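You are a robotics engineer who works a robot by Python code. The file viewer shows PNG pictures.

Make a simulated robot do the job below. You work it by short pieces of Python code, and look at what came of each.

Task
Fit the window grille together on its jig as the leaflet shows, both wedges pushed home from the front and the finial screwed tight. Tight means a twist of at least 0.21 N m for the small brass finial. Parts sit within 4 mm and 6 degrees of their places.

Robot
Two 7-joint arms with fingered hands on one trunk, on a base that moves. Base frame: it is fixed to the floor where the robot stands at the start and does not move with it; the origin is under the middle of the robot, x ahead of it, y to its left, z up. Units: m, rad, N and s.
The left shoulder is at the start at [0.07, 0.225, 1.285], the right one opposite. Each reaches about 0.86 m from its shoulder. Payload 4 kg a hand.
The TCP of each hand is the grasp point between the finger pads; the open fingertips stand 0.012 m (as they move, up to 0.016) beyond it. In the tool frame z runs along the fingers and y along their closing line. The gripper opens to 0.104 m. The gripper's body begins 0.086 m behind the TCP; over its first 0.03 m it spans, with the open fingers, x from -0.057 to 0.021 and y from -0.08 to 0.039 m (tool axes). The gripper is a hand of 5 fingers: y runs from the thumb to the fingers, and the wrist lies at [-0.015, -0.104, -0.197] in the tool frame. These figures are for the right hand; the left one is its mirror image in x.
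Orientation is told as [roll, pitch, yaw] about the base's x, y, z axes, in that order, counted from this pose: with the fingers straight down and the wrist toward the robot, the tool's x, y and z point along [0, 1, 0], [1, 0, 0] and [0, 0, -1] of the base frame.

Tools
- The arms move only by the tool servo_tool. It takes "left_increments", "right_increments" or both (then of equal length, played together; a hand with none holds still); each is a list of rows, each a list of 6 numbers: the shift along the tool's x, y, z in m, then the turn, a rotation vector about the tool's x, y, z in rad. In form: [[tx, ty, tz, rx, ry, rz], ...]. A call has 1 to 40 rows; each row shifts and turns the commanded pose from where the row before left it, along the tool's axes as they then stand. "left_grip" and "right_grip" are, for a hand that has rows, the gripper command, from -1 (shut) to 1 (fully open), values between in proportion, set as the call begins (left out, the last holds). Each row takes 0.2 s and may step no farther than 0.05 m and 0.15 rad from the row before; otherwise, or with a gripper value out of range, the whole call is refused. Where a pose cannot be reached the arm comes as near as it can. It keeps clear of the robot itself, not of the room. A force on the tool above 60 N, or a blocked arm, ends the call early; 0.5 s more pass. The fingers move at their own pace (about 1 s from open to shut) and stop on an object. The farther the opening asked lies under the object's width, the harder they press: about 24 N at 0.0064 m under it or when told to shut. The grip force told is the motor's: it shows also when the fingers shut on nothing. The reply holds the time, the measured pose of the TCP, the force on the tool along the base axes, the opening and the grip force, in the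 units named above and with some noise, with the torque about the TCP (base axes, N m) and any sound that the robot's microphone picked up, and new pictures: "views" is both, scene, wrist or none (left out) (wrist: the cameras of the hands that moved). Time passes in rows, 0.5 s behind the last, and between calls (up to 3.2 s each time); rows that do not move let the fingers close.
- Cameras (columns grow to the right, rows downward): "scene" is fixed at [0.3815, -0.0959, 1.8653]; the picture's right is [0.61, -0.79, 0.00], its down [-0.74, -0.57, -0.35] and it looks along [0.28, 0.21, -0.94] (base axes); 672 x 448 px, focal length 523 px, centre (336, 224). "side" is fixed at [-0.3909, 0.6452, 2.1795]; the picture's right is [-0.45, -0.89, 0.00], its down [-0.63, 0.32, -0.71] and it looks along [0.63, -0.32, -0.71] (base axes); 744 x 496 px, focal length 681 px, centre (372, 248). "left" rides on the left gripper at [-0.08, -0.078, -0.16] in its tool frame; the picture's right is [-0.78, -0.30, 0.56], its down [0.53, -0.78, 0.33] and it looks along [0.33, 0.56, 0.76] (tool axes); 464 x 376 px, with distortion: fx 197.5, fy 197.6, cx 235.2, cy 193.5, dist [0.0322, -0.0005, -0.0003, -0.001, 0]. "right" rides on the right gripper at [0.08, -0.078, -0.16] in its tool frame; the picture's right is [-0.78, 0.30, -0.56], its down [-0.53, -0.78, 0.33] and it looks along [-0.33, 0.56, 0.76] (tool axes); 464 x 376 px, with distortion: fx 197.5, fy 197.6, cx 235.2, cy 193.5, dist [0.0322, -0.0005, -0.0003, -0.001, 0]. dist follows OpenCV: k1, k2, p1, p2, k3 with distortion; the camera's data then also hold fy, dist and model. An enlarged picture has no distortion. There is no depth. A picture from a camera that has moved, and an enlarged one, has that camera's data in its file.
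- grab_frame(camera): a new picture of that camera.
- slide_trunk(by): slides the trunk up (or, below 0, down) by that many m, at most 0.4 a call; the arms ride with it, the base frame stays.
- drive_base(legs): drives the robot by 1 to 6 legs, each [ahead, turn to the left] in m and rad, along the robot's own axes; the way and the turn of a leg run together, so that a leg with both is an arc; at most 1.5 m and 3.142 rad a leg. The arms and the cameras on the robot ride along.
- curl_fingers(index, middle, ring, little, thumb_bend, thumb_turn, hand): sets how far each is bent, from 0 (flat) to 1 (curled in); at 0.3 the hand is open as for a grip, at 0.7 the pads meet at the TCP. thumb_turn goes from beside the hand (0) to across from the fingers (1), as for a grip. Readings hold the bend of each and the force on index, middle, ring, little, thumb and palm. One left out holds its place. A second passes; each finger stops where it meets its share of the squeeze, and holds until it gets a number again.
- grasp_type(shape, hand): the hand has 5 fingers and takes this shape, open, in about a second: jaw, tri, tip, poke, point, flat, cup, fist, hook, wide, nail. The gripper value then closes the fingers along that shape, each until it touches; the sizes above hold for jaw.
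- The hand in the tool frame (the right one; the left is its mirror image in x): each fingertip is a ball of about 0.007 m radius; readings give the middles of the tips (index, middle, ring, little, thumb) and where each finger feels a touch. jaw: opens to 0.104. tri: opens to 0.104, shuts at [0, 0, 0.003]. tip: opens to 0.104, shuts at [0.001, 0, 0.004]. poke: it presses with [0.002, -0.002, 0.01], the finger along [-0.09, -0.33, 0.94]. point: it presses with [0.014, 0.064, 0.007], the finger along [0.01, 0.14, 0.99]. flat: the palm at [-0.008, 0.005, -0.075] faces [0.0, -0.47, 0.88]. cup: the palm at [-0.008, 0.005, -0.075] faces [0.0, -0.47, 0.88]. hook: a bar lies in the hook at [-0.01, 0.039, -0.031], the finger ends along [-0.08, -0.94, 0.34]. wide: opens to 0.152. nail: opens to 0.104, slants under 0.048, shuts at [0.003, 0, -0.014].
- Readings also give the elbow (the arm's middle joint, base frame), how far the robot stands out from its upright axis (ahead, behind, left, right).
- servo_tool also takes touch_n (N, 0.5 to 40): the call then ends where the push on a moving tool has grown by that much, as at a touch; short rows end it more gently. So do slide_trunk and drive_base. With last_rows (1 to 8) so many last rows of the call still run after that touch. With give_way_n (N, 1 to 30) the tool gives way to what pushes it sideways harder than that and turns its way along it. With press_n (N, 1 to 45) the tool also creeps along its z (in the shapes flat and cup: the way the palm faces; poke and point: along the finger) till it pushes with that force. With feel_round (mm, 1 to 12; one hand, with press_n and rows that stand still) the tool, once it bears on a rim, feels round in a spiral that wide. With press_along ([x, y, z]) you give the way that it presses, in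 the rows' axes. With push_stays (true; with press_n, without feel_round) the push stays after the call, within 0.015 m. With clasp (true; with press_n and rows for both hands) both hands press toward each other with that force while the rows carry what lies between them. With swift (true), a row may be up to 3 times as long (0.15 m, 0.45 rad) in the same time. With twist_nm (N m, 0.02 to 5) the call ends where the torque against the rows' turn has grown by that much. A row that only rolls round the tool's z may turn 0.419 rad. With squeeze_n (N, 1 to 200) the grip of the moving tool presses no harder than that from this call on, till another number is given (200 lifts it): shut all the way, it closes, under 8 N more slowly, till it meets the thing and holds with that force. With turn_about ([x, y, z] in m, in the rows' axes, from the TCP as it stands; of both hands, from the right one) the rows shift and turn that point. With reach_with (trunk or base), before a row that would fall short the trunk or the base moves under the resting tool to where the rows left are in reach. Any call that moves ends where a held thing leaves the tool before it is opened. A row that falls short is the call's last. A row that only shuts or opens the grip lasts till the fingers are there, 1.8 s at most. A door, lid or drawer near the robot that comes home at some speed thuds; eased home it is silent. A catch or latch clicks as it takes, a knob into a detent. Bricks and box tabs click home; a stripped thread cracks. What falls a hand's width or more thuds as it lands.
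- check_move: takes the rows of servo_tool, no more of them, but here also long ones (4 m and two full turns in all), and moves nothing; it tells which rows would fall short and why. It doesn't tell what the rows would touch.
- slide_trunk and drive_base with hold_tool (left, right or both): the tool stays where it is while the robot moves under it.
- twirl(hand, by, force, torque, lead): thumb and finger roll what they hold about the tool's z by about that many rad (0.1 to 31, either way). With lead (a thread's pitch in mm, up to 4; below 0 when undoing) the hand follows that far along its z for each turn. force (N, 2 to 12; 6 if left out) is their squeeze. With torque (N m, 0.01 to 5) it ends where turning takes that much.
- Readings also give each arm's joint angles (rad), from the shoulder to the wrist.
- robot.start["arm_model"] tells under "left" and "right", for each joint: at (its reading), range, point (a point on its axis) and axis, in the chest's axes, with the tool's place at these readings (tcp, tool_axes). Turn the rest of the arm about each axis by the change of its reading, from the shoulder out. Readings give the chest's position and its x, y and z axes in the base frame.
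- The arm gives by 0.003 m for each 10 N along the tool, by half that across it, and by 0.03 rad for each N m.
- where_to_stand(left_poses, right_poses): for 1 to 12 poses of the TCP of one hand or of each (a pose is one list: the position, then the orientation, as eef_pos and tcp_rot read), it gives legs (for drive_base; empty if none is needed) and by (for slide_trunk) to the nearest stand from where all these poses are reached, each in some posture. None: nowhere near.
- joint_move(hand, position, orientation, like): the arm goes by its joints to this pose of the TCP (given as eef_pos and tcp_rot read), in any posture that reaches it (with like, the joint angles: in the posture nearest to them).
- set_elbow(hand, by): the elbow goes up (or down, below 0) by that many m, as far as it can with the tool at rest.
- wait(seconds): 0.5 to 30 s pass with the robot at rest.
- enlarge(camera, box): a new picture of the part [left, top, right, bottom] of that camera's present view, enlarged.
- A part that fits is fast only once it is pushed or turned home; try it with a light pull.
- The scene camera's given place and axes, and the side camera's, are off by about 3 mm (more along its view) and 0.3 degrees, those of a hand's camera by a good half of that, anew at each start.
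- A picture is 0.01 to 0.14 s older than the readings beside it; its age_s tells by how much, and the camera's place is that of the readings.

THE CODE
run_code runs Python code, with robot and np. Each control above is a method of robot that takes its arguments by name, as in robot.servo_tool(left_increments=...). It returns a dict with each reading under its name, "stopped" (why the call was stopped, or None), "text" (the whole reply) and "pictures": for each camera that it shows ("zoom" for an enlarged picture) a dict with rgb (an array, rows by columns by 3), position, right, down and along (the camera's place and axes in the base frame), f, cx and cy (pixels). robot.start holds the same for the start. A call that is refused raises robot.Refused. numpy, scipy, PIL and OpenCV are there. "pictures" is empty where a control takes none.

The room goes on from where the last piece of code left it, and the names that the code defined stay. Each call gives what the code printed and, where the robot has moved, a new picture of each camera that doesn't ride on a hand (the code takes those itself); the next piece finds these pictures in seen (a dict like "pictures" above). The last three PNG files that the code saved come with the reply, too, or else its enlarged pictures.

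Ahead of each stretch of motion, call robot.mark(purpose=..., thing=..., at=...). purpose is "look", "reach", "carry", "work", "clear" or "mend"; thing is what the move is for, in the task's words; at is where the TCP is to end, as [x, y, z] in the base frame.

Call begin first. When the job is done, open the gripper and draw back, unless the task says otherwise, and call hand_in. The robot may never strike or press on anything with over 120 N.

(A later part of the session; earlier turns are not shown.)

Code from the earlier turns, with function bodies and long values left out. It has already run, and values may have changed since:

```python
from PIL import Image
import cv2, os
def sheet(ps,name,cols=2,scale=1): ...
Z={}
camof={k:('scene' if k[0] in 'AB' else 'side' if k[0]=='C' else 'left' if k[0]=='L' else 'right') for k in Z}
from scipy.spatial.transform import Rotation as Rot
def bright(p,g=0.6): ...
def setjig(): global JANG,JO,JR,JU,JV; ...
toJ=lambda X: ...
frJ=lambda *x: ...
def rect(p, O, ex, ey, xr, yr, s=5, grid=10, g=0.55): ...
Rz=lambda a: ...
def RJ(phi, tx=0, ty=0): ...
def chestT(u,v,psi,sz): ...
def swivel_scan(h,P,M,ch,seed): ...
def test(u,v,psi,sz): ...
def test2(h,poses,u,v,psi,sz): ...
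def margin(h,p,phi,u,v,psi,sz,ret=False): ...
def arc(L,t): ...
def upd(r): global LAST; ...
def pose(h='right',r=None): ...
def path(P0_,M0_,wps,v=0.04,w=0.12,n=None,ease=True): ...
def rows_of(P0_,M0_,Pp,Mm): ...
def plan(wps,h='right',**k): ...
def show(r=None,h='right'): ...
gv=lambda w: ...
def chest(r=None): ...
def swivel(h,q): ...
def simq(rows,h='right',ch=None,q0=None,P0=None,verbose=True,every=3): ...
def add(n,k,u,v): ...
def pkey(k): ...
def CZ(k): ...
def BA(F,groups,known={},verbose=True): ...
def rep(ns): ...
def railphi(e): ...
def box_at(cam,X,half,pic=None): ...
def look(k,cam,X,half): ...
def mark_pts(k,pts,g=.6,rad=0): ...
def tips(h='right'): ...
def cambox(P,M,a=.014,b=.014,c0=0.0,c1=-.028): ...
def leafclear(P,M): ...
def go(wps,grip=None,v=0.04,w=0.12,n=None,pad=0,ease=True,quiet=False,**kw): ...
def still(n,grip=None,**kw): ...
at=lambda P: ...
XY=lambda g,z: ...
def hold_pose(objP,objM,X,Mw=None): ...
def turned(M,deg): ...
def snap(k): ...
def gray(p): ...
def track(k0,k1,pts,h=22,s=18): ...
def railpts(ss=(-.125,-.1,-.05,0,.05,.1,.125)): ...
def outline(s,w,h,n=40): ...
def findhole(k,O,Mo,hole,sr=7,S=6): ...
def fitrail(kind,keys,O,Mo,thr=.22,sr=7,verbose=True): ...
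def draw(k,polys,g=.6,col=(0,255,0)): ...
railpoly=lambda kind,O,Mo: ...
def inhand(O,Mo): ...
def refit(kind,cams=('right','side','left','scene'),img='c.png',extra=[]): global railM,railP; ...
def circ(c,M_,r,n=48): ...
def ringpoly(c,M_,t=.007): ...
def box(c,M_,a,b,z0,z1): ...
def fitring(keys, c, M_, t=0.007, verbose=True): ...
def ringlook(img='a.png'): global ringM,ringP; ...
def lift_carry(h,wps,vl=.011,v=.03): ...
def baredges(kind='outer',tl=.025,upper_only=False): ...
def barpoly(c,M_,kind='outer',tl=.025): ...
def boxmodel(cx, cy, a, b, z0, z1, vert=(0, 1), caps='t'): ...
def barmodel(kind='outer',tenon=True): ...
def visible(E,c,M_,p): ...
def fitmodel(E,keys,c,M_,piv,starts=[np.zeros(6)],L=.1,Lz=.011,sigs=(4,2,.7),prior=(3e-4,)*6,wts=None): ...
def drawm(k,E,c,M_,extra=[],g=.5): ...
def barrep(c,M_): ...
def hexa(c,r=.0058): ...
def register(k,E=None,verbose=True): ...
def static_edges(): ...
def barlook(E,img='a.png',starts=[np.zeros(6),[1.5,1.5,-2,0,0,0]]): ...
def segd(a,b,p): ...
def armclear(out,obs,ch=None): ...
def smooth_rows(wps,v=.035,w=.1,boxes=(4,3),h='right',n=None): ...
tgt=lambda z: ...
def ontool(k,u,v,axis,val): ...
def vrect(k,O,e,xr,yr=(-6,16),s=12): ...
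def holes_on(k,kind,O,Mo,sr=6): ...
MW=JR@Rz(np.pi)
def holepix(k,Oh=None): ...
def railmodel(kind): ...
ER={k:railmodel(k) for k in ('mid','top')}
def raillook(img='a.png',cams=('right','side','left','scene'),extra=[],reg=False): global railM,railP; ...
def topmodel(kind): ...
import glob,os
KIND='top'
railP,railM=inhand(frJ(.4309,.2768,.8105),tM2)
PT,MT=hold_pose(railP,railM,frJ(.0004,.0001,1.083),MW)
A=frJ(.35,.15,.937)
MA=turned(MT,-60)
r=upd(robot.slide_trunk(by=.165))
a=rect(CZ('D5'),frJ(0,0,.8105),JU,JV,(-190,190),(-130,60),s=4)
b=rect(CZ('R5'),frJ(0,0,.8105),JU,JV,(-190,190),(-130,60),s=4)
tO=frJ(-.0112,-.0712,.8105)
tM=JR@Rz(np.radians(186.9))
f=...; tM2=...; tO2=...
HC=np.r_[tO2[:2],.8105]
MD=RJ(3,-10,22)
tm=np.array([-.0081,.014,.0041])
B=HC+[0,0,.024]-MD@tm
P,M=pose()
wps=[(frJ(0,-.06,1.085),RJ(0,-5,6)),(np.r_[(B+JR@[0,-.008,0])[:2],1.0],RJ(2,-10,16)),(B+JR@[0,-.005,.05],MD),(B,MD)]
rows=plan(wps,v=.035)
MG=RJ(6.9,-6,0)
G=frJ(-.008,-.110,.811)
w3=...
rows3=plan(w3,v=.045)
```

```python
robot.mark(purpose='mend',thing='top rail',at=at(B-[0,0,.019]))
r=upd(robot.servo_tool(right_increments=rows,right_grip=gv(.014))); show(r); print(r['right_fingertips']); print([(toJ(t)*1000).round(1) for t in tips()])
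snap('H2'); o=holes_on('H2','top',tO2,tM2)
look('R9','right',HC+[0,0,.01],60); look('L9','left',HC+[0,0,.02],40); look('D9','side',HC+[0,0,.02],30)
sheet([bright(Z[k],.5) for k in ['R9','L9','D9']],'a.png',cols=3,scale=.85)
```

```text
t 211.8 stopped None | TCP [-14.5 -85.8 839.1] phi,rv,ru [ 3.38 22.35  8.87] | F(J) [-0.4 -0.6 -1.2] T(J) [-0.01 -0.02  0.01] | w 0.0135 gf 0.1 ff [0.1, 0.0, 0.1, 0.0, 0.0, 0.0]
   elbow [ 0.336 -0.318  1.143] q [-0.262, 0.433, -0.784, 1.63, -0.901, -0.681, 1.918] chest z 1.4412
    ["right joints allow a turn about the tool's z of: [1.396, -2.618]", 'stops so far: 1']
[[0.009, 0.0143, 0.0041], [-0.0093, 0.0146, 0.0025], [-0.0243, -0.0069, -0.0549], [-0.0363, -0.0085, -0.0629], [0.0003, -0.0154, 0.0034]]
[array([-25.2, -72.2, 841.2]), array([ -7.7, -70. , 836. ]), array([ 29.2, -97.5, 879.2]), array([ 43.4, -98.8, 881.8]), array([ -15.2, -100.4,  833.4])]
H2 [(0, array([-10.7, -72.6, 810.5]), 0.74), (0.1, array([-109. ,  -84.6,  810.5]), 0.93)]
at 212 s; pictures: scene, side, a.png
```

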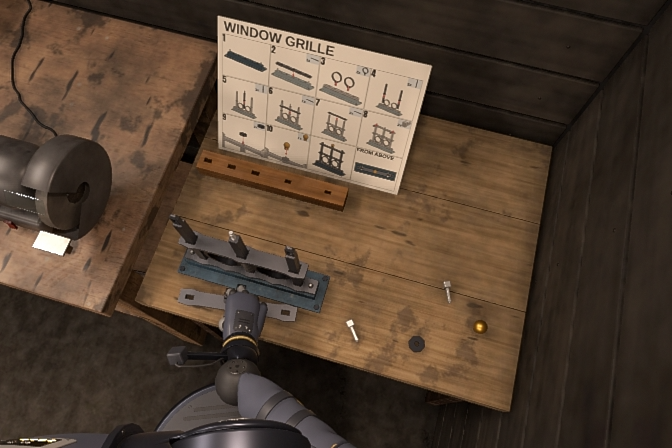

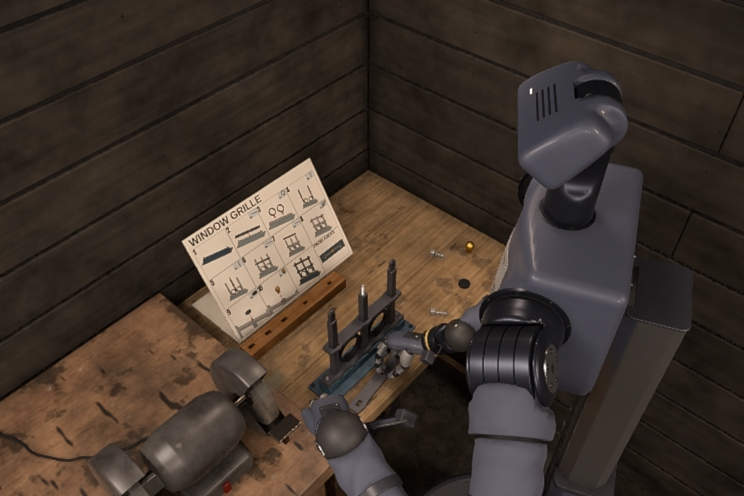

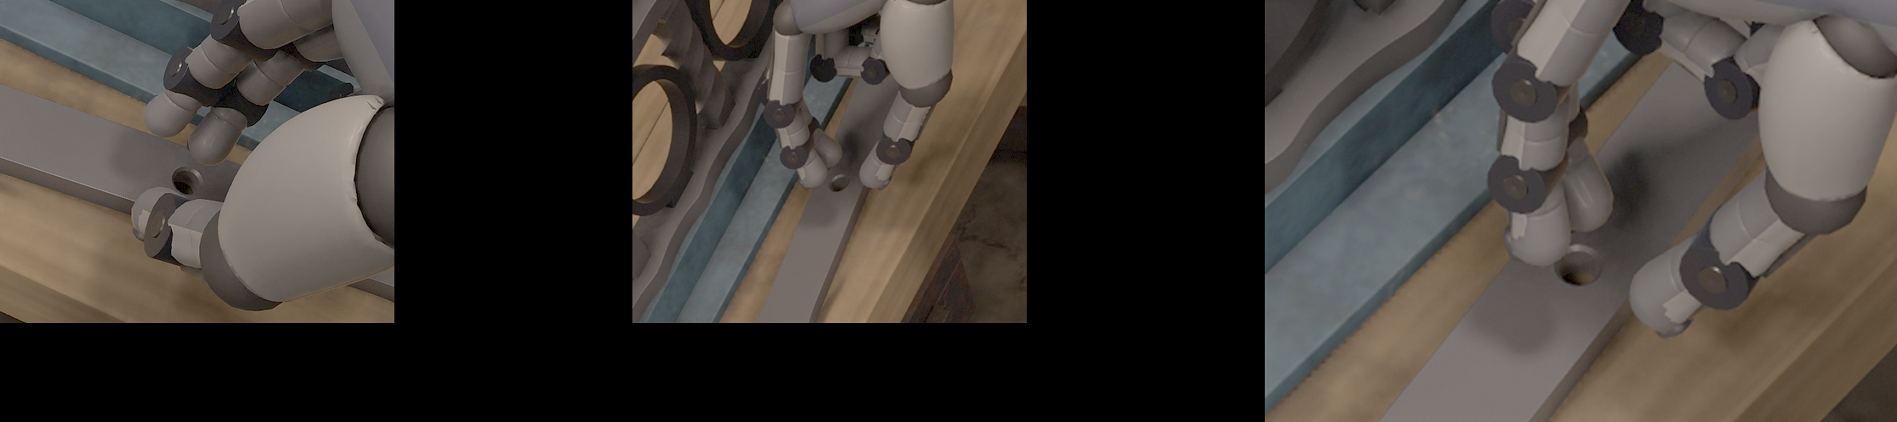

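```python
P,M=pose(); d=JR@[-.002,-.0023,0]
r=go([(P+d-[0,0,.012],M),(P+d-[0,0,.023],M)],v=.004,ease=False,touch_n=3); print([(toJ(t)*1000).round(1) for t in tips()],r.get('right_touch'))
assert tips()[1][2]<.8185
P,M=pose()
r=go([(P+JR@[0,-.037,0],M)],v=.008,press_n=4,press_along=[float(x) for x in M.T@[0,0,-1]]); print([(toJ(t)*1000).round(1) for t in tips()],r.get('right_touch'))
O=frJ(-.011,-.108,.8105)
look('R5','right',O-JU*.03,110); look('L5','left',O,75); look('D5','side',O,66); look('S5','scene',O,80)
tO2,tM2,f=fitmodel(ER['top'],['R5','D5','L5','S5'],O,tM2,[0,0,0],L=.1,Lz=.1,starts=[np.zeros(6),[0,-3,0,0,0,0],[0,-3,0,0,0,4],[0,-3,0,0,0,-4]],sigs=(3,1.5,.7),prior=(3e-4,3e-4,1e-1,1e-1,1e-1,1e-4)); print(f,toJ(tO2)*1000,np.degrees(np.arctan2(-tM2[:,0]@JV,-tM2[:,0]@JU)))
sheet([drawm(k,ER['top'],tO2,tM2,[],.5) for k in ['R5','D5','L5','S5']],'a.png')
```

```text
t 213.7 stopped stopped in row 6 (right hand): the force on the tool changed by as much as was asked; the commanded pose now lies on the row's line, as far along as the tool got | TCP [-15.4 -88.5 820.7] phi,rv,ru [ 3.38 22.3   8.87] | F(J) [ 1.2 -0.4  2.1] T(J) [-0.02 -0.02 -0.02] | w 0.0133 gf 0.0 ff [0.0, 1.5, 0.1, 0.0, 0.1, 0.0]
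   elbow [ 0.32  -0.319  1.138] q [-0.257, 0.393, -0.773, 1.548, -0.969, -0.641, 1.972] chest z 1.4411
    ["right joints allow a turn about the tool's z of: [1.396, -2.618]", 'stops so far: 1', "stopped in row 6 (right hand): the force on the tool changed by as much as was asked; the commanded pose now lies on the row's line, as far along as the tool got"]
[array([-26. , -74.9, 822.8]), array([ -9.6, -75.2, 816.8]), array([  28.3, -100.3,  860.8]), array([  42.5, -101.6,  863.4]), array([ -16.1, -103.2,  815. ])] [None, [-0.0072, 0.0105, 0.0107], None, None, None]
t 215.6 stopped None | TCP [ -15.4 -124.4  820.7] phi,rv,ru [ 3.38 22.37  9.1 ] | F(J) [0.4 3.2 1.1] T(J) [ 0.03 -0.01  0.01] | w 0.0128 gf 0.0 ff [0.0, 3.8, 0.0, 0.0, 0.0, 0.0]
   elbow [ 0.325 -0.345  1.142] q [-0.332, 0.368, -0.778, 1.567, -1.079, -0.663, 2.023] chest z 1.4411
    ["right joints allow a turn about the tool's z of: [1.222, -2.618]", 'stops so far: 1']
[array([ -26. , -110.8,  822.8]), array([  -8.7, -112.3,  816.8]), array([  28.3, -136.3,  860.7]), array([  42.5, -137.6,  863.3]), array([ -16.1, -139. ,  814.9])] [None, [-0.0095, 0.008, 0.0093], None, None, None]
-1.4773700744025506 [ -10.6927 -108.3854  810.287 ] 6.39117113632322
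at 216 s; pictures: scene, side, a.png
```

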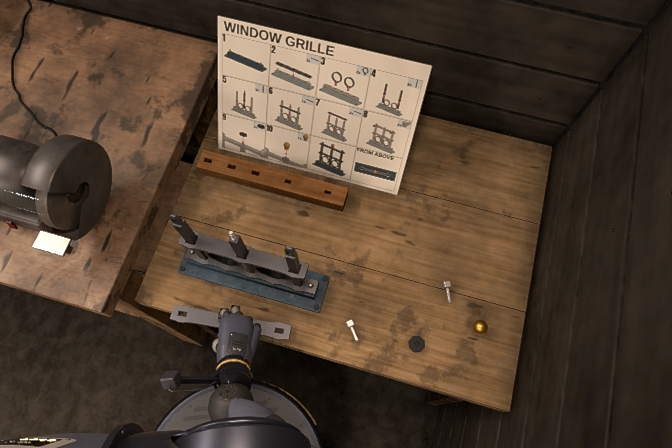

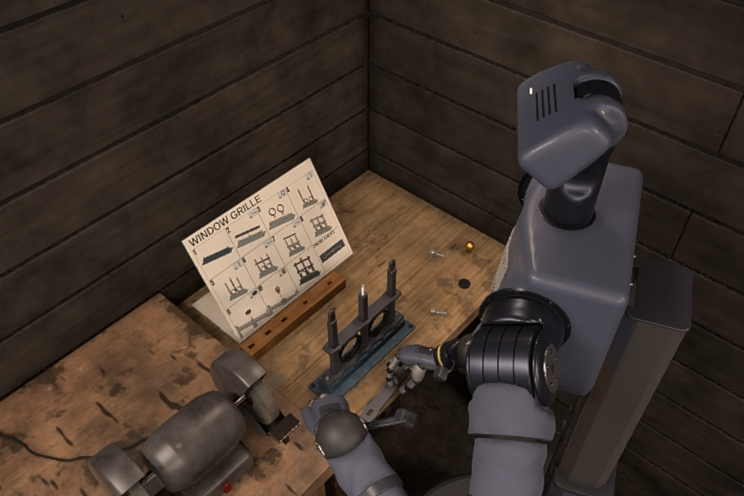

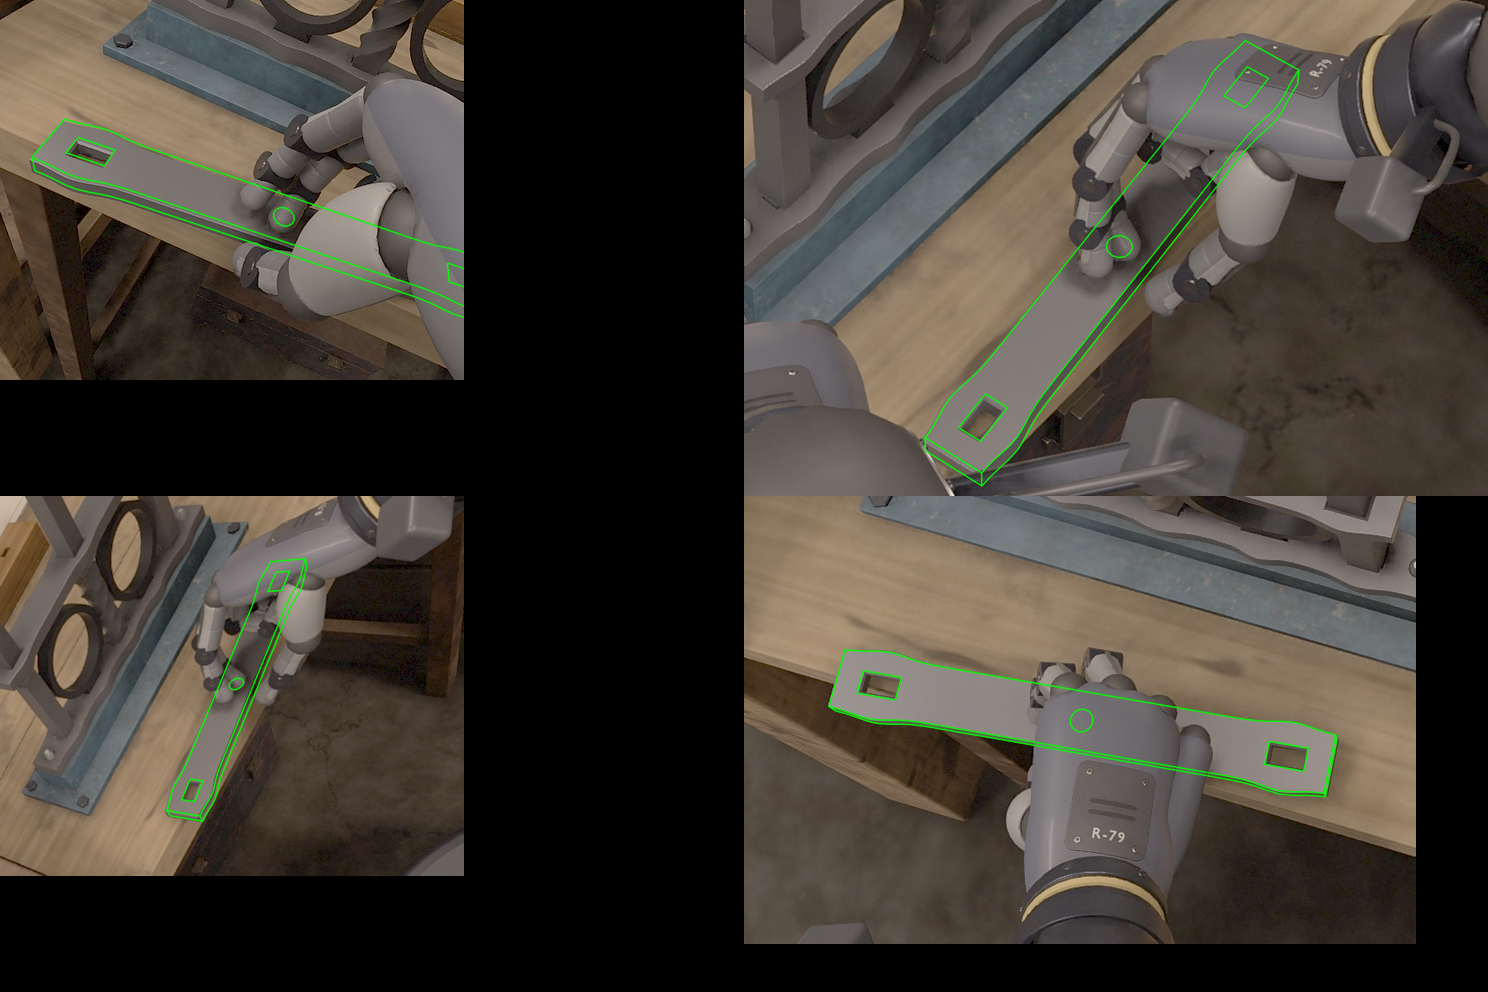

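```python
P,M=pose(); MG=RJ(6.4,-6,0); G=np.r_[tO2[:2],.811]+JR@[0,-.002,0]
r=go([(P+JR@[0,.001,.011],M)],v=.006,ease=False,quiet=True)
r=go([(G+[0,0,.0175],MG)],grip=gv(.037),v=.01,w=.09); print(r['right_fingertips']); print([(toJ(t)*1000).round(1) for t in tips()])
snap('H2'); o=holes_on('H2','top',tO2,tM2)
look('R9','right',G+[0,0,.005],40); look('L9','left',G+[0,0,.015],25); look('D9','side',G+[0,0,.015],20); look('S5','scene',tO2,80); holes_on('S5','top',tO2,tM2)
sheet([bright(Z[k],.5) for k in ['R9','L9','D9']],'a.png',cols=3,scale=.85)
```

```text
t 218.3 stopped None | TCP [ -10.4 -108.7  826.5] phi,rv,ru [5.95 0.53 6.17] | F(J) [ 0.1 -0.5 -0.1] T(J) [0.   0.01 0.02] | w 0.0347 gf 0.1 ff [0.0, 0.0, 0.1, 0.0, 0.0, 0.0]
   elbow [ 0.291 -0.331  1.124] q [-0.236, 0.283, -0.81, 1.625, -0.775, -1.037, 1.457] chest z 1.4412
    ["right joints allow a turn about the tool's z of: [0.873, -2.094]", 'stops so far: 1']
[[0.0089, 0.0258, 0.0046], [-0.0091, 0.0249, 0.0041], [-0.0243, -0.0069, -0.0549], [-0.0363, -0.0085, -0.0629], [-0.0001, -0.0259, 0.003]]
[array([-22. , -83.6, 824.7]), array([ -4. , -82.7, 825.1]), array([  15. , -118.9,  880.4]), array([  27.1, -120.1,  888.2]), array([  -7.7, -134. ,  820.7])]
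H2 [(-0.1, array([ 85.4, -99.6, 810.5]), 0.47), (0, array([ -10.5, -110. ,  810.3]), 0.91), (0.1, array([-109.3, -120.8,  810. ]), 1.0)]
S5 [(-0.1, array([ 88.9, -97.4, 810.6]), 1.33), (0, array([ -15.5, -103.1,  810.3]), 0.28), (0.1, array([-109.6, -119.5,  810. ]), 1.12)]
at 218 s; pictures: scene, side, a.png
```

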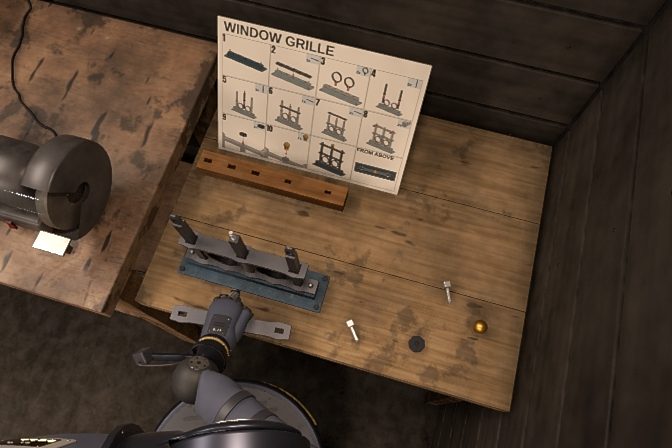

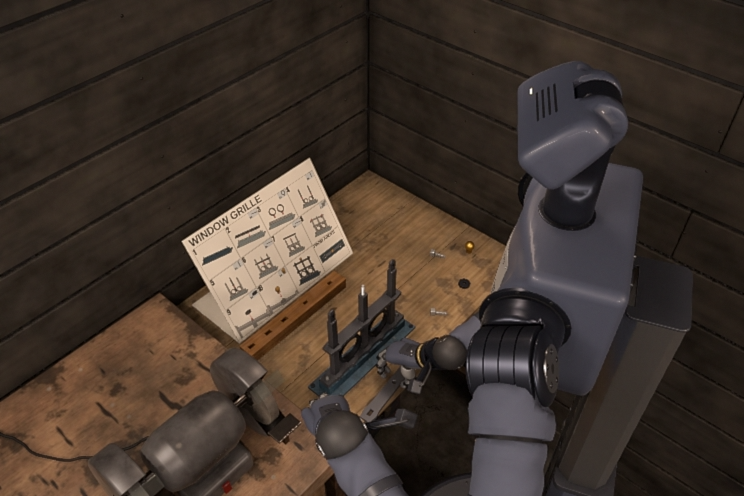

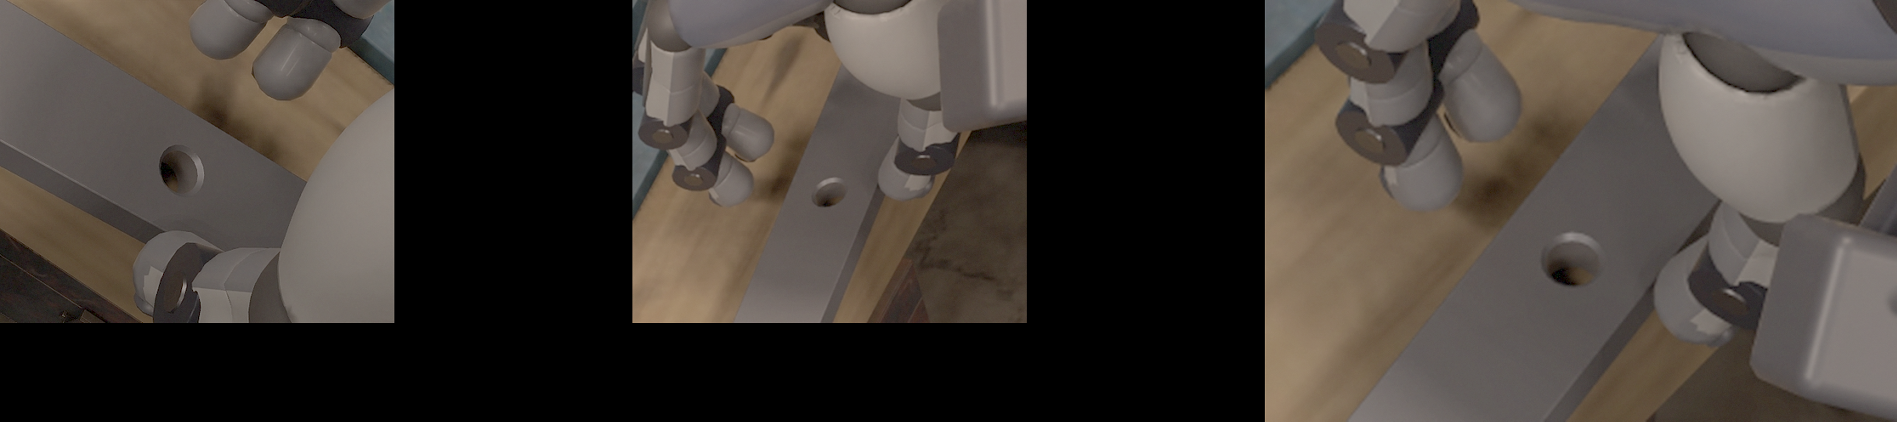

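```python
P,M=pose(); d=JR@[.0002,-.003,0]; dn=[float(x) for x in M.T@[0,0,-1]]
r=go([(P+d-[0,0,.007],M),(P+d-[0,0,.0195],M)],v=.004,ease=False,touch_n=3); print([(toJ(t)*1000).round(1) for t in tips()],r.get('right_touch'))
assert pose()[0][2]<.8125
r=still(8,grip=-1,press_n=6,press_along=dn,squeeze_n=19); print([(toJ(t)*1000).round(1) for t in tips()],r.get('right_touch'), (pose()[1].T@np.array(r['right_ft_torque'])).round(3))
P,M=pose(); snap('H2'); o=holes_on('H2','top',tO2,tM2)
look('R9','right',P,36); look('L9','left',P,16); look('D9','side',P,14); look('S5','scene',tO2,80); holes_on('S5','top',tO2,tM2)
sheet([bright(Z[k],.5) for k in ['R9','L9','D9']],'a.png',cols=3,scale=.88)
```

```text
t 220.3 stopped stopped in row 6 (right hand): the force on the tool changed by as much as was asked; the commanded pose now lies on the row's line, as far along as the tool got | TCP [ -10.7 -111.3  809.5] phi,rv,ru [6.01 0.64 6.1 ] | F(J) [0.5 0.4 0.3] T(J) [-0.01  0.02  0.01] | w 0.0346 gf 0.1 ff [0.4, 0.0, 0.1, 0.1, 0.1, 0.0]
   elbow [ 0.285 -0.326  1.127] q [-0.22, 0.272, -0.827, 1.548, -0.805, -1.004, 1.52] chest z 1.442
    ["right joints allow a turn about the tool's z of: [0.873, -2.094]", 'stops so far: 1', "stopped in row 6 (right hand): the force on the tool changed by as much as was asked; the commanded pose now lies on the row's line, as far along as the tool got"]
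[array([-22.3, -86.2, 807.7]), array([ -4.3, -85.3, 808.1]), array([  14.8, -121.4,  863.3]), array([  27. , -122.5,  871.1]), array([  -7.9, -136.6,  803.8])] [[0.0128, 0.0263, 0.012], None, None, None, None]
t 223.2 stopped None | TCP [ -10.7 -111.2  809.3] phi,rv,ru [5.95 0.73 6.43] | F(J) [1.  0.8 5.7] T(J) [ 0.08  0.06 -0.03] | w 0.023 gf 19.1 ff [14.0, 9.3, 0.0, 0.1, 18.1, 0.0]
   elbow [ 0.285 -0.326  1.127] q [-0.22, 0.269, -0.826, 1.546, -0.812, -1.002, 1.524] chest z 1.442
    ["right joints allow a turn about the tool's z of: [0.873, -2.094]", 'stops so far: 1']
[array([-21.8, -91.3, 807.8]), array([ -3.9, -89.4, 808. ]), array([  16.4, -120.4,  873.4]), array([  28. , -121.1,  877.6]), array([  -8.6, -127.7,  803.8])] [[0.0099, 0.0177, 0.0066], [-0.0088, 0.0156, 0.003], None, None, [0.0, -0.0117, 0.0024]] [-0.082  0.044  0.035]
H2 [(0, array([ -11.5, -109. ,  810.3]), 0.86), (0.1, array([-110.1, -119.5,  810. ]), 1.0)]
S5 [(-0.1, array([ 88.9, -97.2, 810.6]), 1.32), (0, array([ -10.7, -108.7,  810.3]), 0.26), (0.1, array([-109.6, -119.1,  810. ]), 1.12)]
at 223 s; pictures: scene, side, a.png
```

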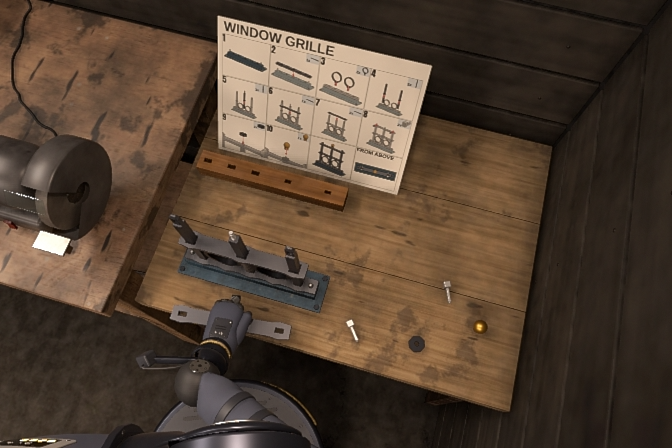

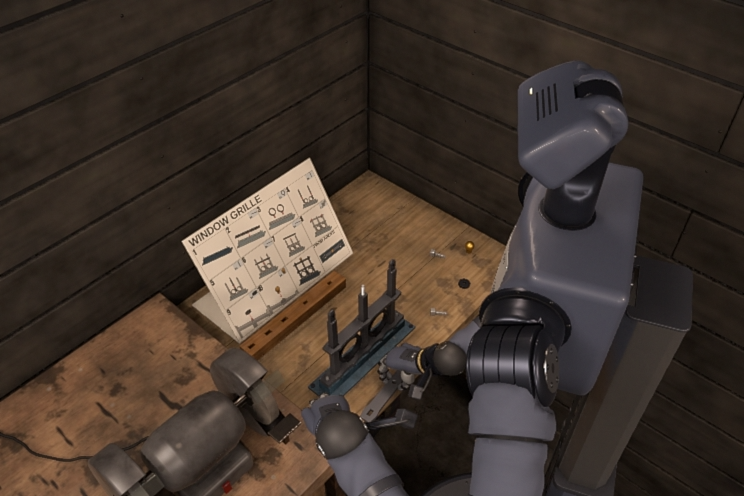

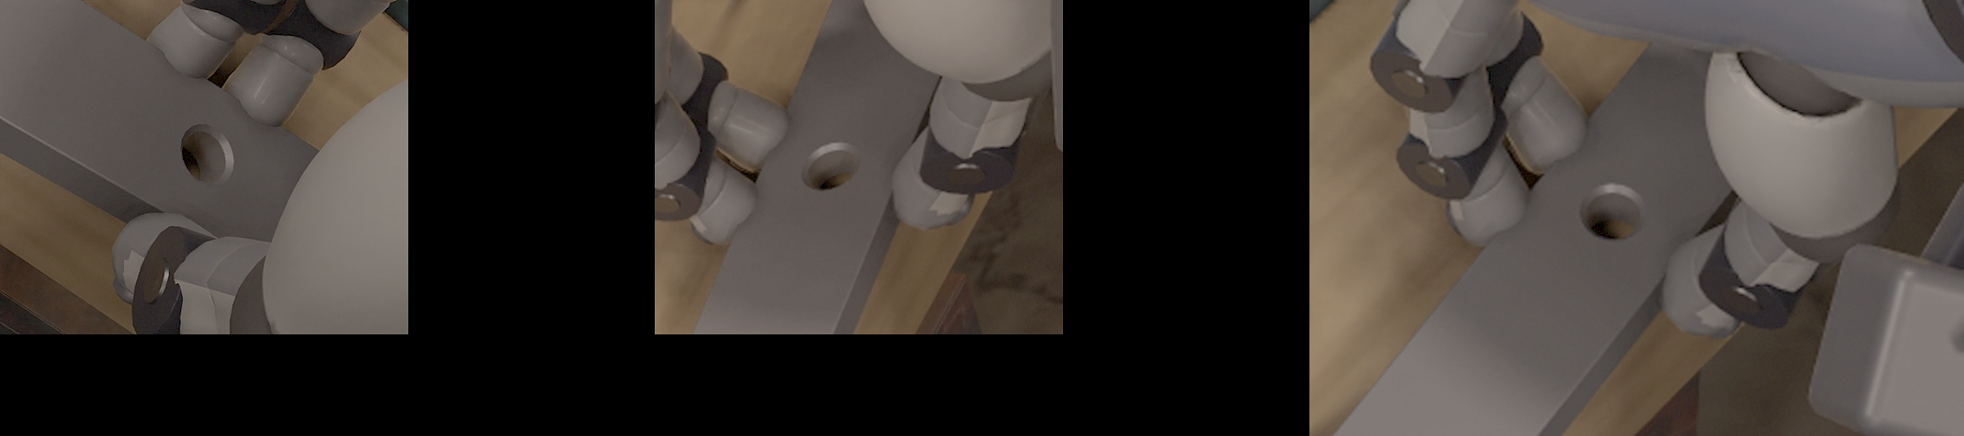

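```python
railP,railM=inhand(frJ(-.0112,-.1088,.8105),tM2); print(railP)
robot.mark(purpose='carry',thing='top rail',at=at(frJ(0,0,1.046)))
P,M=pose()
r=go([(P+JR@[0,.001,.012],M),(P+JR@[.003,.022,.032],turned(M,-3))],v=.009); print(r['right_fingertips'],r.get('right_touch'))
O,Mo=raillook()
P,M=pose(); look('R9','right',P,36); look('L9','left',P,16); look('D9','side',P,14)
sheet([bright(Z[k],.5) for k in ['R9','L9','D9']],'b.png',cols=3,scale=.88)
```

```text
[ 0.0003  0.0026 -0.0009]
t 225.6 stopped None | TCP [ -6.9 -89.6 838.7] phi,rv,ru [3.22 0.04 5.79] | F(J) [ 0.3  0.4 -6.4] T(J) [-0.01  0.    0.04] | w 0.0226 gf 18.7 ff [9.5, 8.2, 0.0, 0.0, 17.8, 0.1]
   elbow [ 0.287 -0.322  1.125] q [-0.215, 0.281, -0.78, 1.651, -0.728, -1.079, 1.429] chest z 1.442
    ["right joints allow a turn about the tool's z of: [0.873, -2.094]", 'stops so far: 1']
[[0.009, 0.0206, 0.0039], [-0.0091, 0.0197, 0.0043], [-0.0259, -0.0047, -0.0651], [-0.0373, -0.0061, -0.0695], [-0.0003, -0.0171, 0.0036]] [[0.0086, 0.0149, 0.0039], [-0.0086, 0.0159, 0.0027], None, None, [-0.0003, -0.0124, 0.0032]]
-1.58 in hand [0.7 1.9 4.8] shift [ 0.4 -0.7  5.7] deg [-3.42 -2.69  0.78]
centre [ -7.7 -87.2 834.1] holes [-107.3  -95.   837.9] [ 91.9 -79.5 830.3] roll -2.8
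at 226 s; pictures: scene, side, a.png, b.png
```

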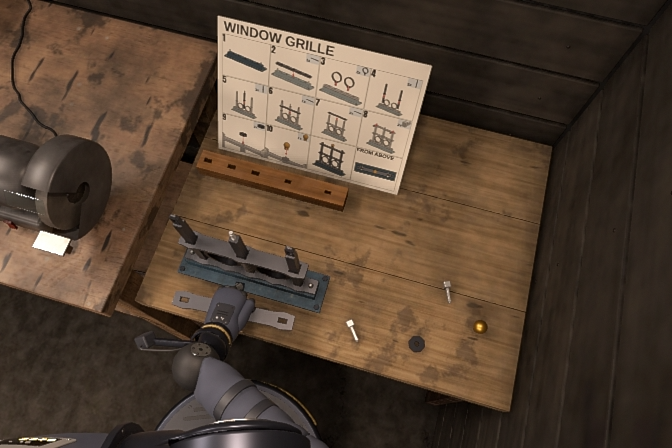

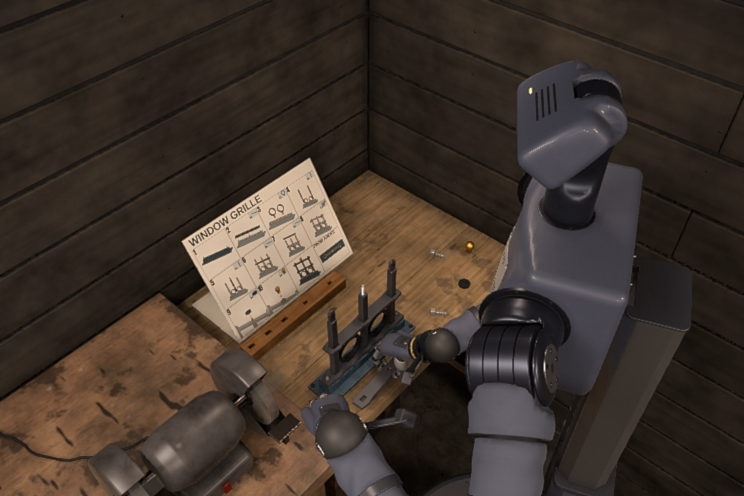

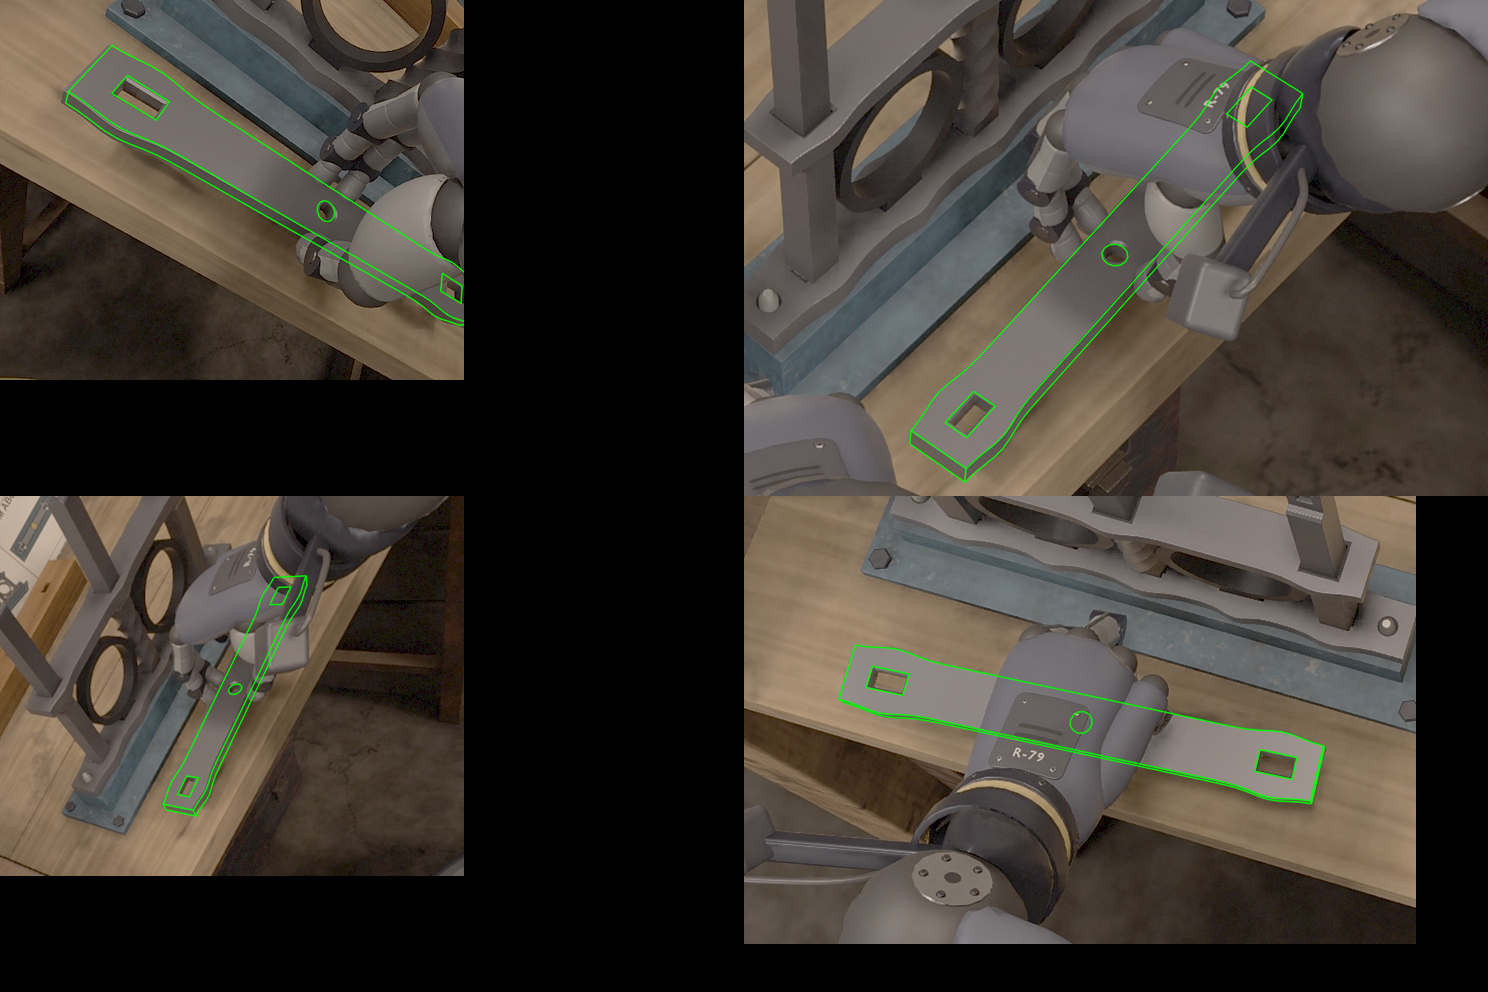

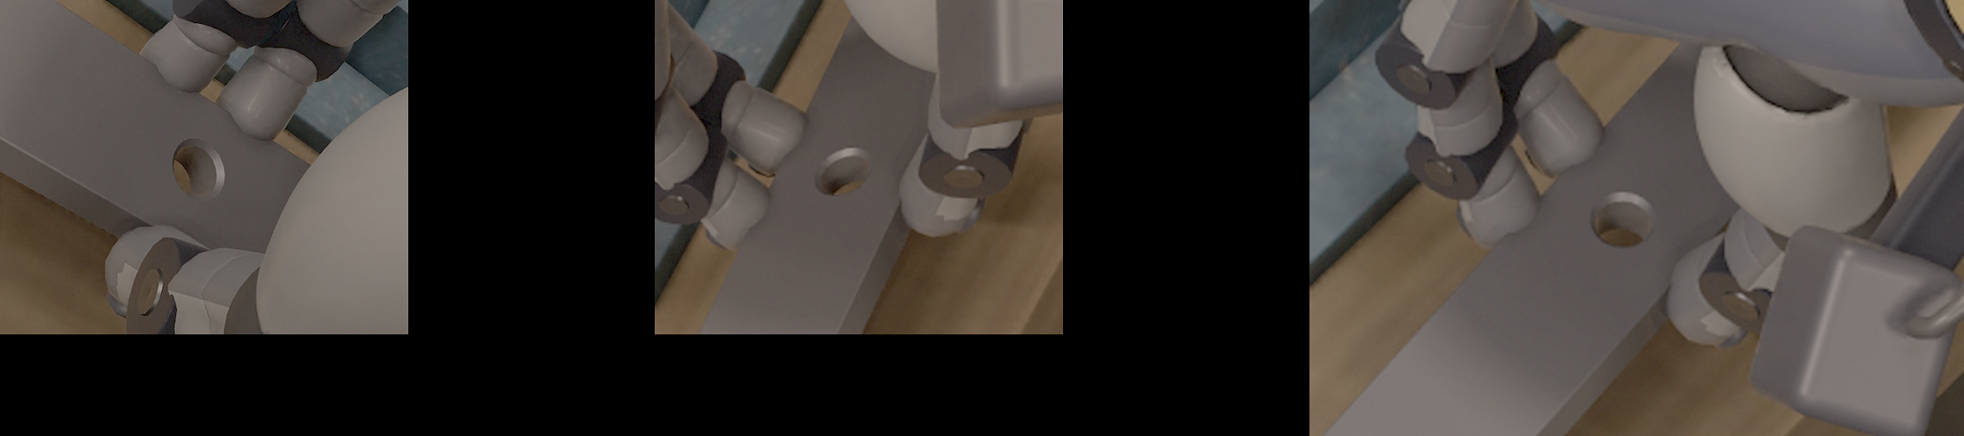

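```python
P,M=pose()
def fitsub(ks,O,Mo,starts):
    O2,M2,f=fitmodel(ER[KIND],ks,O,Mo,[0,0,0],starts=starts,L=.1,Lz=.1,sigs=(2,1.2,.7),prior=(1e-4,)*6)
    p2,m2=inhand(O2,M2); print(ks,round(f,2),'world',(toJ(O2)*1000).round(1),'in hand',(p2*1000).round(1),'holes',(toJ(O2+M2[:,0]*.1)*1000).round(1),(toJ(O2-M2[:,0]*.1)*1000).round(1),'roll',np.degrees(np.arcsin(M2[2,1])).round(1)); return O2,M2
st=[np.zeros(6),[1,1,3,0,0,0],[1,2,5,0,0,0],[0,2,4,4,0,0],[0,0,3,-4,0,0]]
Oh,Mh=fitsub(['H2'],O,Mo,st); Oe,Me=fitsub(['D5','S5'],O,Mo,st); Of,Mf=fitsub(['D5','S5','L5'],O,Mo,st)
print({k:Z[k].get('age_s') for k in ['H2','D5','S5','L5']})
sheet([drawm('H2',ER[KIND],Oh,Mh,[],.5),drawm('D5',ER[KIND],Oe,Me,[],.5)],'a.png',scale=1.3)
```

```text
['H2'] -0.48 world [ -7.8 -89.3 836.9] in hand [0.9 0.1 1.8] holes [-107.3  -97.7  841.2] [ 91.8 -80.9 832.5] roll -1.7
['D5', 'S5'] -0.92 world [ -7.5 -87.4 835.8] in hand [0.5 1.9 3.1] holes [-107.2  -94.9  838.1] [ 92.2 -79.9 833.6] roll -3.5
['D5', 'S5', 'L5'] -1.26 world [ -7.8 -87.2 834.8] in hand [0.8 2.  4.1] holes [-107.5  -94.9  838.8] [ 91.8 -79.4 830.7] roll -3.4
{'H2': 0.04, 'D5': 0.053, 'S5': 0.096, 'L5': 0.028}
at 226 s; pictures: a.png
```

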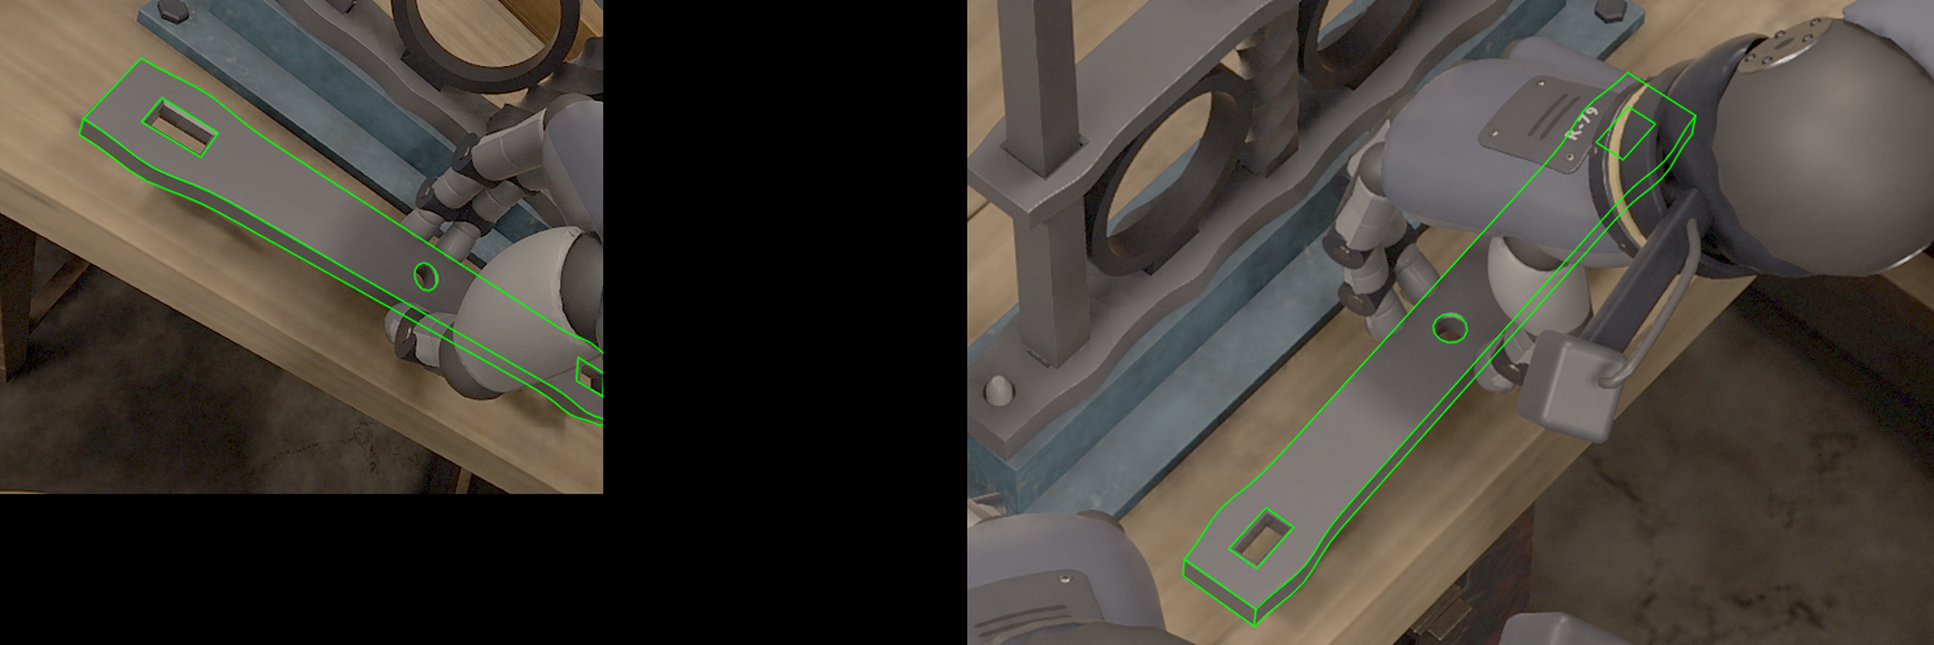

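```python
fs=sorted(glob.glob('pics/*_zoom.png'),key=lambda f:int(os.path.basename(f).split('_')[0])); fs=[f for f in fs if int(os.path.basename(f).split('_')[0])>=715]
ref=np.asarray(Z['H2']['rgb']).astype(float)
cand=[]
for f in fs:
    im=np.array(Image.open(f).convert('RGB'))
    if im.shape!=ref.shape: continue
    a=cv2.Canny(im[170:320,335:464],20,50)>0; b=cv2.Canny(ref.astype(np.uint8)[170:320,335:464],20,50)>0
    sc=(cv2.dilate(a.astype(np.uint8),np.ones((3,3)))[b]).mean()/(cv2.dilate(a.astype(np.uint8),np.ones((3,3))).mean()+.05)
    cand.append((os.path.basename(f).split('_')[0],round(sc,1)))
print([c_ for c_ in cand if c_[1]>1.8])
```

```text
[('719', np.float64(2.0)), ('723', np.float64(2.2)), ('736', np.float64(2.2)), ('738', np.float64(2.1)), ('740', np.float64(2.2)), ('748', np.float64(2.2)), ('819', np.float64(2.2)), ('824', np.float64(2.4)), ('850', np.float64(2.0)), ('883', np.float64(2.6)), ('894', np.float64(3.2))]
at 226 s; pictures: none, as the robot has not moved
```

```python
keep=Z['H2']; P,M=pose()
for n_,kd in (('719','mid'),('723','mid'),('736','mid'),('740','mid'),('748','mid'),('819','top'),('824','top'),('883','top'),('894','top')):
    Z['Hx']=dict(keep); Z['Hx']['rgb']=np.array(Image.open('pics/%s_zoom.png'%n_).convert('RGB')); camof['Hx']='right'
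    best=None
    O2,M2,f=fitmodel(ER[kd],['Hx'],P+M@[0,.001,.002],M@np.diag([1,-1,-1.]),[0,0,0],starts=[np.zeros(6),[0,0,0,0,3,0],[0,0,0,0,-3,0],[0,0,2,-8,0,0],[0,2,0,0,0,2],[0,-2,0,0,0,-2]],L=.1,Lz=.1,sigs=(3,1.5,.7),prior=(1e-4,1e-4,1e-4,1e-5,1e-5,1e-5))
    p2,m2=inhand(O2,M2); e=np.degrees(Rot.from_matrix(m2@np.diag([1,-1,-1.])).as_rotvec())
    print(n_,kd,round(f,2),(p2*1000).round(1),e.round(1),'top edge z at fingers/thumb',[round(float((p2+m2@[0,s*.014,0])[2]*1000),1) for s in(-1,1)])
```

```text
719 mid -0.45 [-0.2 -0.1  2.4] [-2.  -0.8 -0.3] top edge z at fingers/thumb [1.9, 2.9]
723 mid -0.46 [-0.6  1.   3.8] [ 2.6  3.3 -1.9] top edge z at fingers/thumb [4.5, 3.2]
736 mid -0.47 [0.4 0.7 4.1] [ 1.5  1.5 -0.5] top edge z at fingers/thumb [4.5, 3.8]
740 mid -0.47 [-0.4  1.   3.7] [ 2.9  1.1 -2.2] top edge z at fingers/thumb [4.4, 3.0]
748 mid -0.46 [0.  0.7 4. ] [-1.9  1.  -2.1] top edge z at fingers/thumb [3.5, 4.4]
819 top -0.47 [-0.7 -3.7  3. ] [-3.4  0.8 -0.1] top edge z at fingers/thumb [2.2, 3.8]
824 top -0.45 [ 0.  -2.7  3.4] [ 0.2  1.7 -0.6] top edge z at fingers/thumb [3.4, 3.3]
883 top -0.5 [1.4 0.5 1.3] [ 4.9 -0.2  0. ] top edge z at fingers/thumb [2.5, 0.1]
894 top -0.49 [1.2 0.1 1.9] [ 3.6  2.1 -1.1] top edge z at fingers/thumb [2.7, 1.0]
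at 226 s; pictures: none, as the robot has not moved
```

```python
railP=np.array([-.0002,.0017,.003]); railM=Rot.from_matrix([M.T@Mo,M.T@Mh]).mean().as_matrix()
PT,MT=hold_pose(railP,railM,frJ(.0004,.0001,1.0835),MW); print(toJ(PT),np.degrees(Rot.from_matrix(JR.T@MT@(JR.T@RJ(0)).T).as_euler('zyx')))
P,M=pose()
rows=smooth_rows([(frJ(-.003,-.086,.93),MT),(frJ(0,-.082,1.04),MT),(PT+JR@[0,-.055,.012],MT),(PT+JR@[0,-.012,.011],MT),(PT,MT)],v=.036,w=.09,boxes=(3,)); print(len(rows))
def traj(rows,h='right',P0=None):
    P,M=P0 or pose(h); out=[]
    for rw in rows:
        P=P+M@np.array(rw[:3]); M=M@Rot.from_rotvec(rw[3:]).as_matrix(); out.append((P,M))
    return out
def boxd(p,lo,hi): return np.linalg.norm(np.maximum(0,np.maximum(np.array(lo)-p,p-np.array(hi))))
GB=[([-.11,-.008,.845],[.11,.008,1.035]),([-.11,-.004,1.035],[.11,.004,1.0665]),([-.125,-.017,.938],[.125,.017,.95]),([-.14,-.018,.8],[.14,.018,.846])]
HP={'pip':([-.009,.045,-.04],.01),'dip':([0,.033,-.01],.009),'tip':([0,.02,.004],.008),'kn':([0,.03,-.085],.012),'rail':([0,.016,.013],0)}
for Pq,Mq in traj(rows): print((toJ(Pq)*1000).round(0),{k:round(1000*(min(boxd(toJ(Pq+Mq@np.array(p_)),*b) for b in GB)-r_)) for k,(p_,r_) in HP.items()})
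out=simq(rows,every=4)
```

```text
[ 0.     -0.0018  1.0864] [-1.154  -2.7507  3.5412]
12
[ -6. -89. 849.] {'pip': 30, 'dip': 34, 'tip': 43, 'kn': 39, 'rail': 54}
[ -5. -88. 871.] {'pip': 28, 'dip': 39, 'tip': 47, 'kn': 38, 'rail': 55}
[ -4. -87. 903.] {'pip': 18, 'dip': 35, 'tip': 51, 'kn': 43, 'rail': 62}
[ -3. -86. 936.] {'pip': 26, 'dip': 28, 'tip': 41, 'kn': 42, 'rail': 54}
[ -2. -85. 969.] {'pip': 25, 'dip': 36, 'tip': 42, 'kn': 44, 'rail': 52}
[  -1.  -84. 1001.] {'pip': 25, 'dip': 34, 'tip': 48, 'kn': 47, 'rail': 59}
[  -0.  -81. 1035.] {'pip': 26, 'dip': 33, 'tip': 45, 'kn': 64, 'rail': 56}
[   0.  -73. 1067.] {'pip': 41, 'dip': 30, 'tip': 41, 'kn': 85, 'rail': 52}
[   0.  -55. 1088.] {'pip': 56, 'dip': 30, 'tip': 29, 'kn': 100, 'rail': 36}
[   0.  -31. 1094.] {'pip': 61, 'dip': 31, 'tip': 18, 'kn': 102, 'rail': 18}
[   0.  -11. 1090.] {'pip': 62, 'dip': 31, 'tip': 14, 'kn': 99, 'rail': 12}
[   0.   -2. 1086.] {'pip': 63, 'dip': 33, 'tip': 14, 'kn': 96, 'rail': 14}
   0 tcp [-0.006 -0.089  0.849] elb [ 0.288 -0.324  1.126] umax 0.305 sw 5 q [-0.22  0.28 -0.77  1.69 -0.71 -1.12  1.4 ] err 0.0
   4 tcp [-0.002 -0.085  0.969] elb [ 0.284 -0.326  1.125] umax 0.312 sw 4 q [-0.22  0.27 -0.73  2.09 -0.62 -1.49  1.13] err 0.0
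   8 tcp [ 0.    -0.055  1.088] elb [ 0.243 -0.284  1.115] umax 0.295 sw 8 q [-0.05  0.19 -0.66  2.36 -0.54 -1.83  0.84] err 0.0
   11 tcp [ 0.    -0.002  1.086] elb [ 0.234 -0.252  1.117] umax 0.307 sw 13 q [ 0.04  0.2  -0.54  2.25 -0.42 -1.78  0.8 ] err 0.0
at 226 s; pictures: none, as the robot has not moved
```

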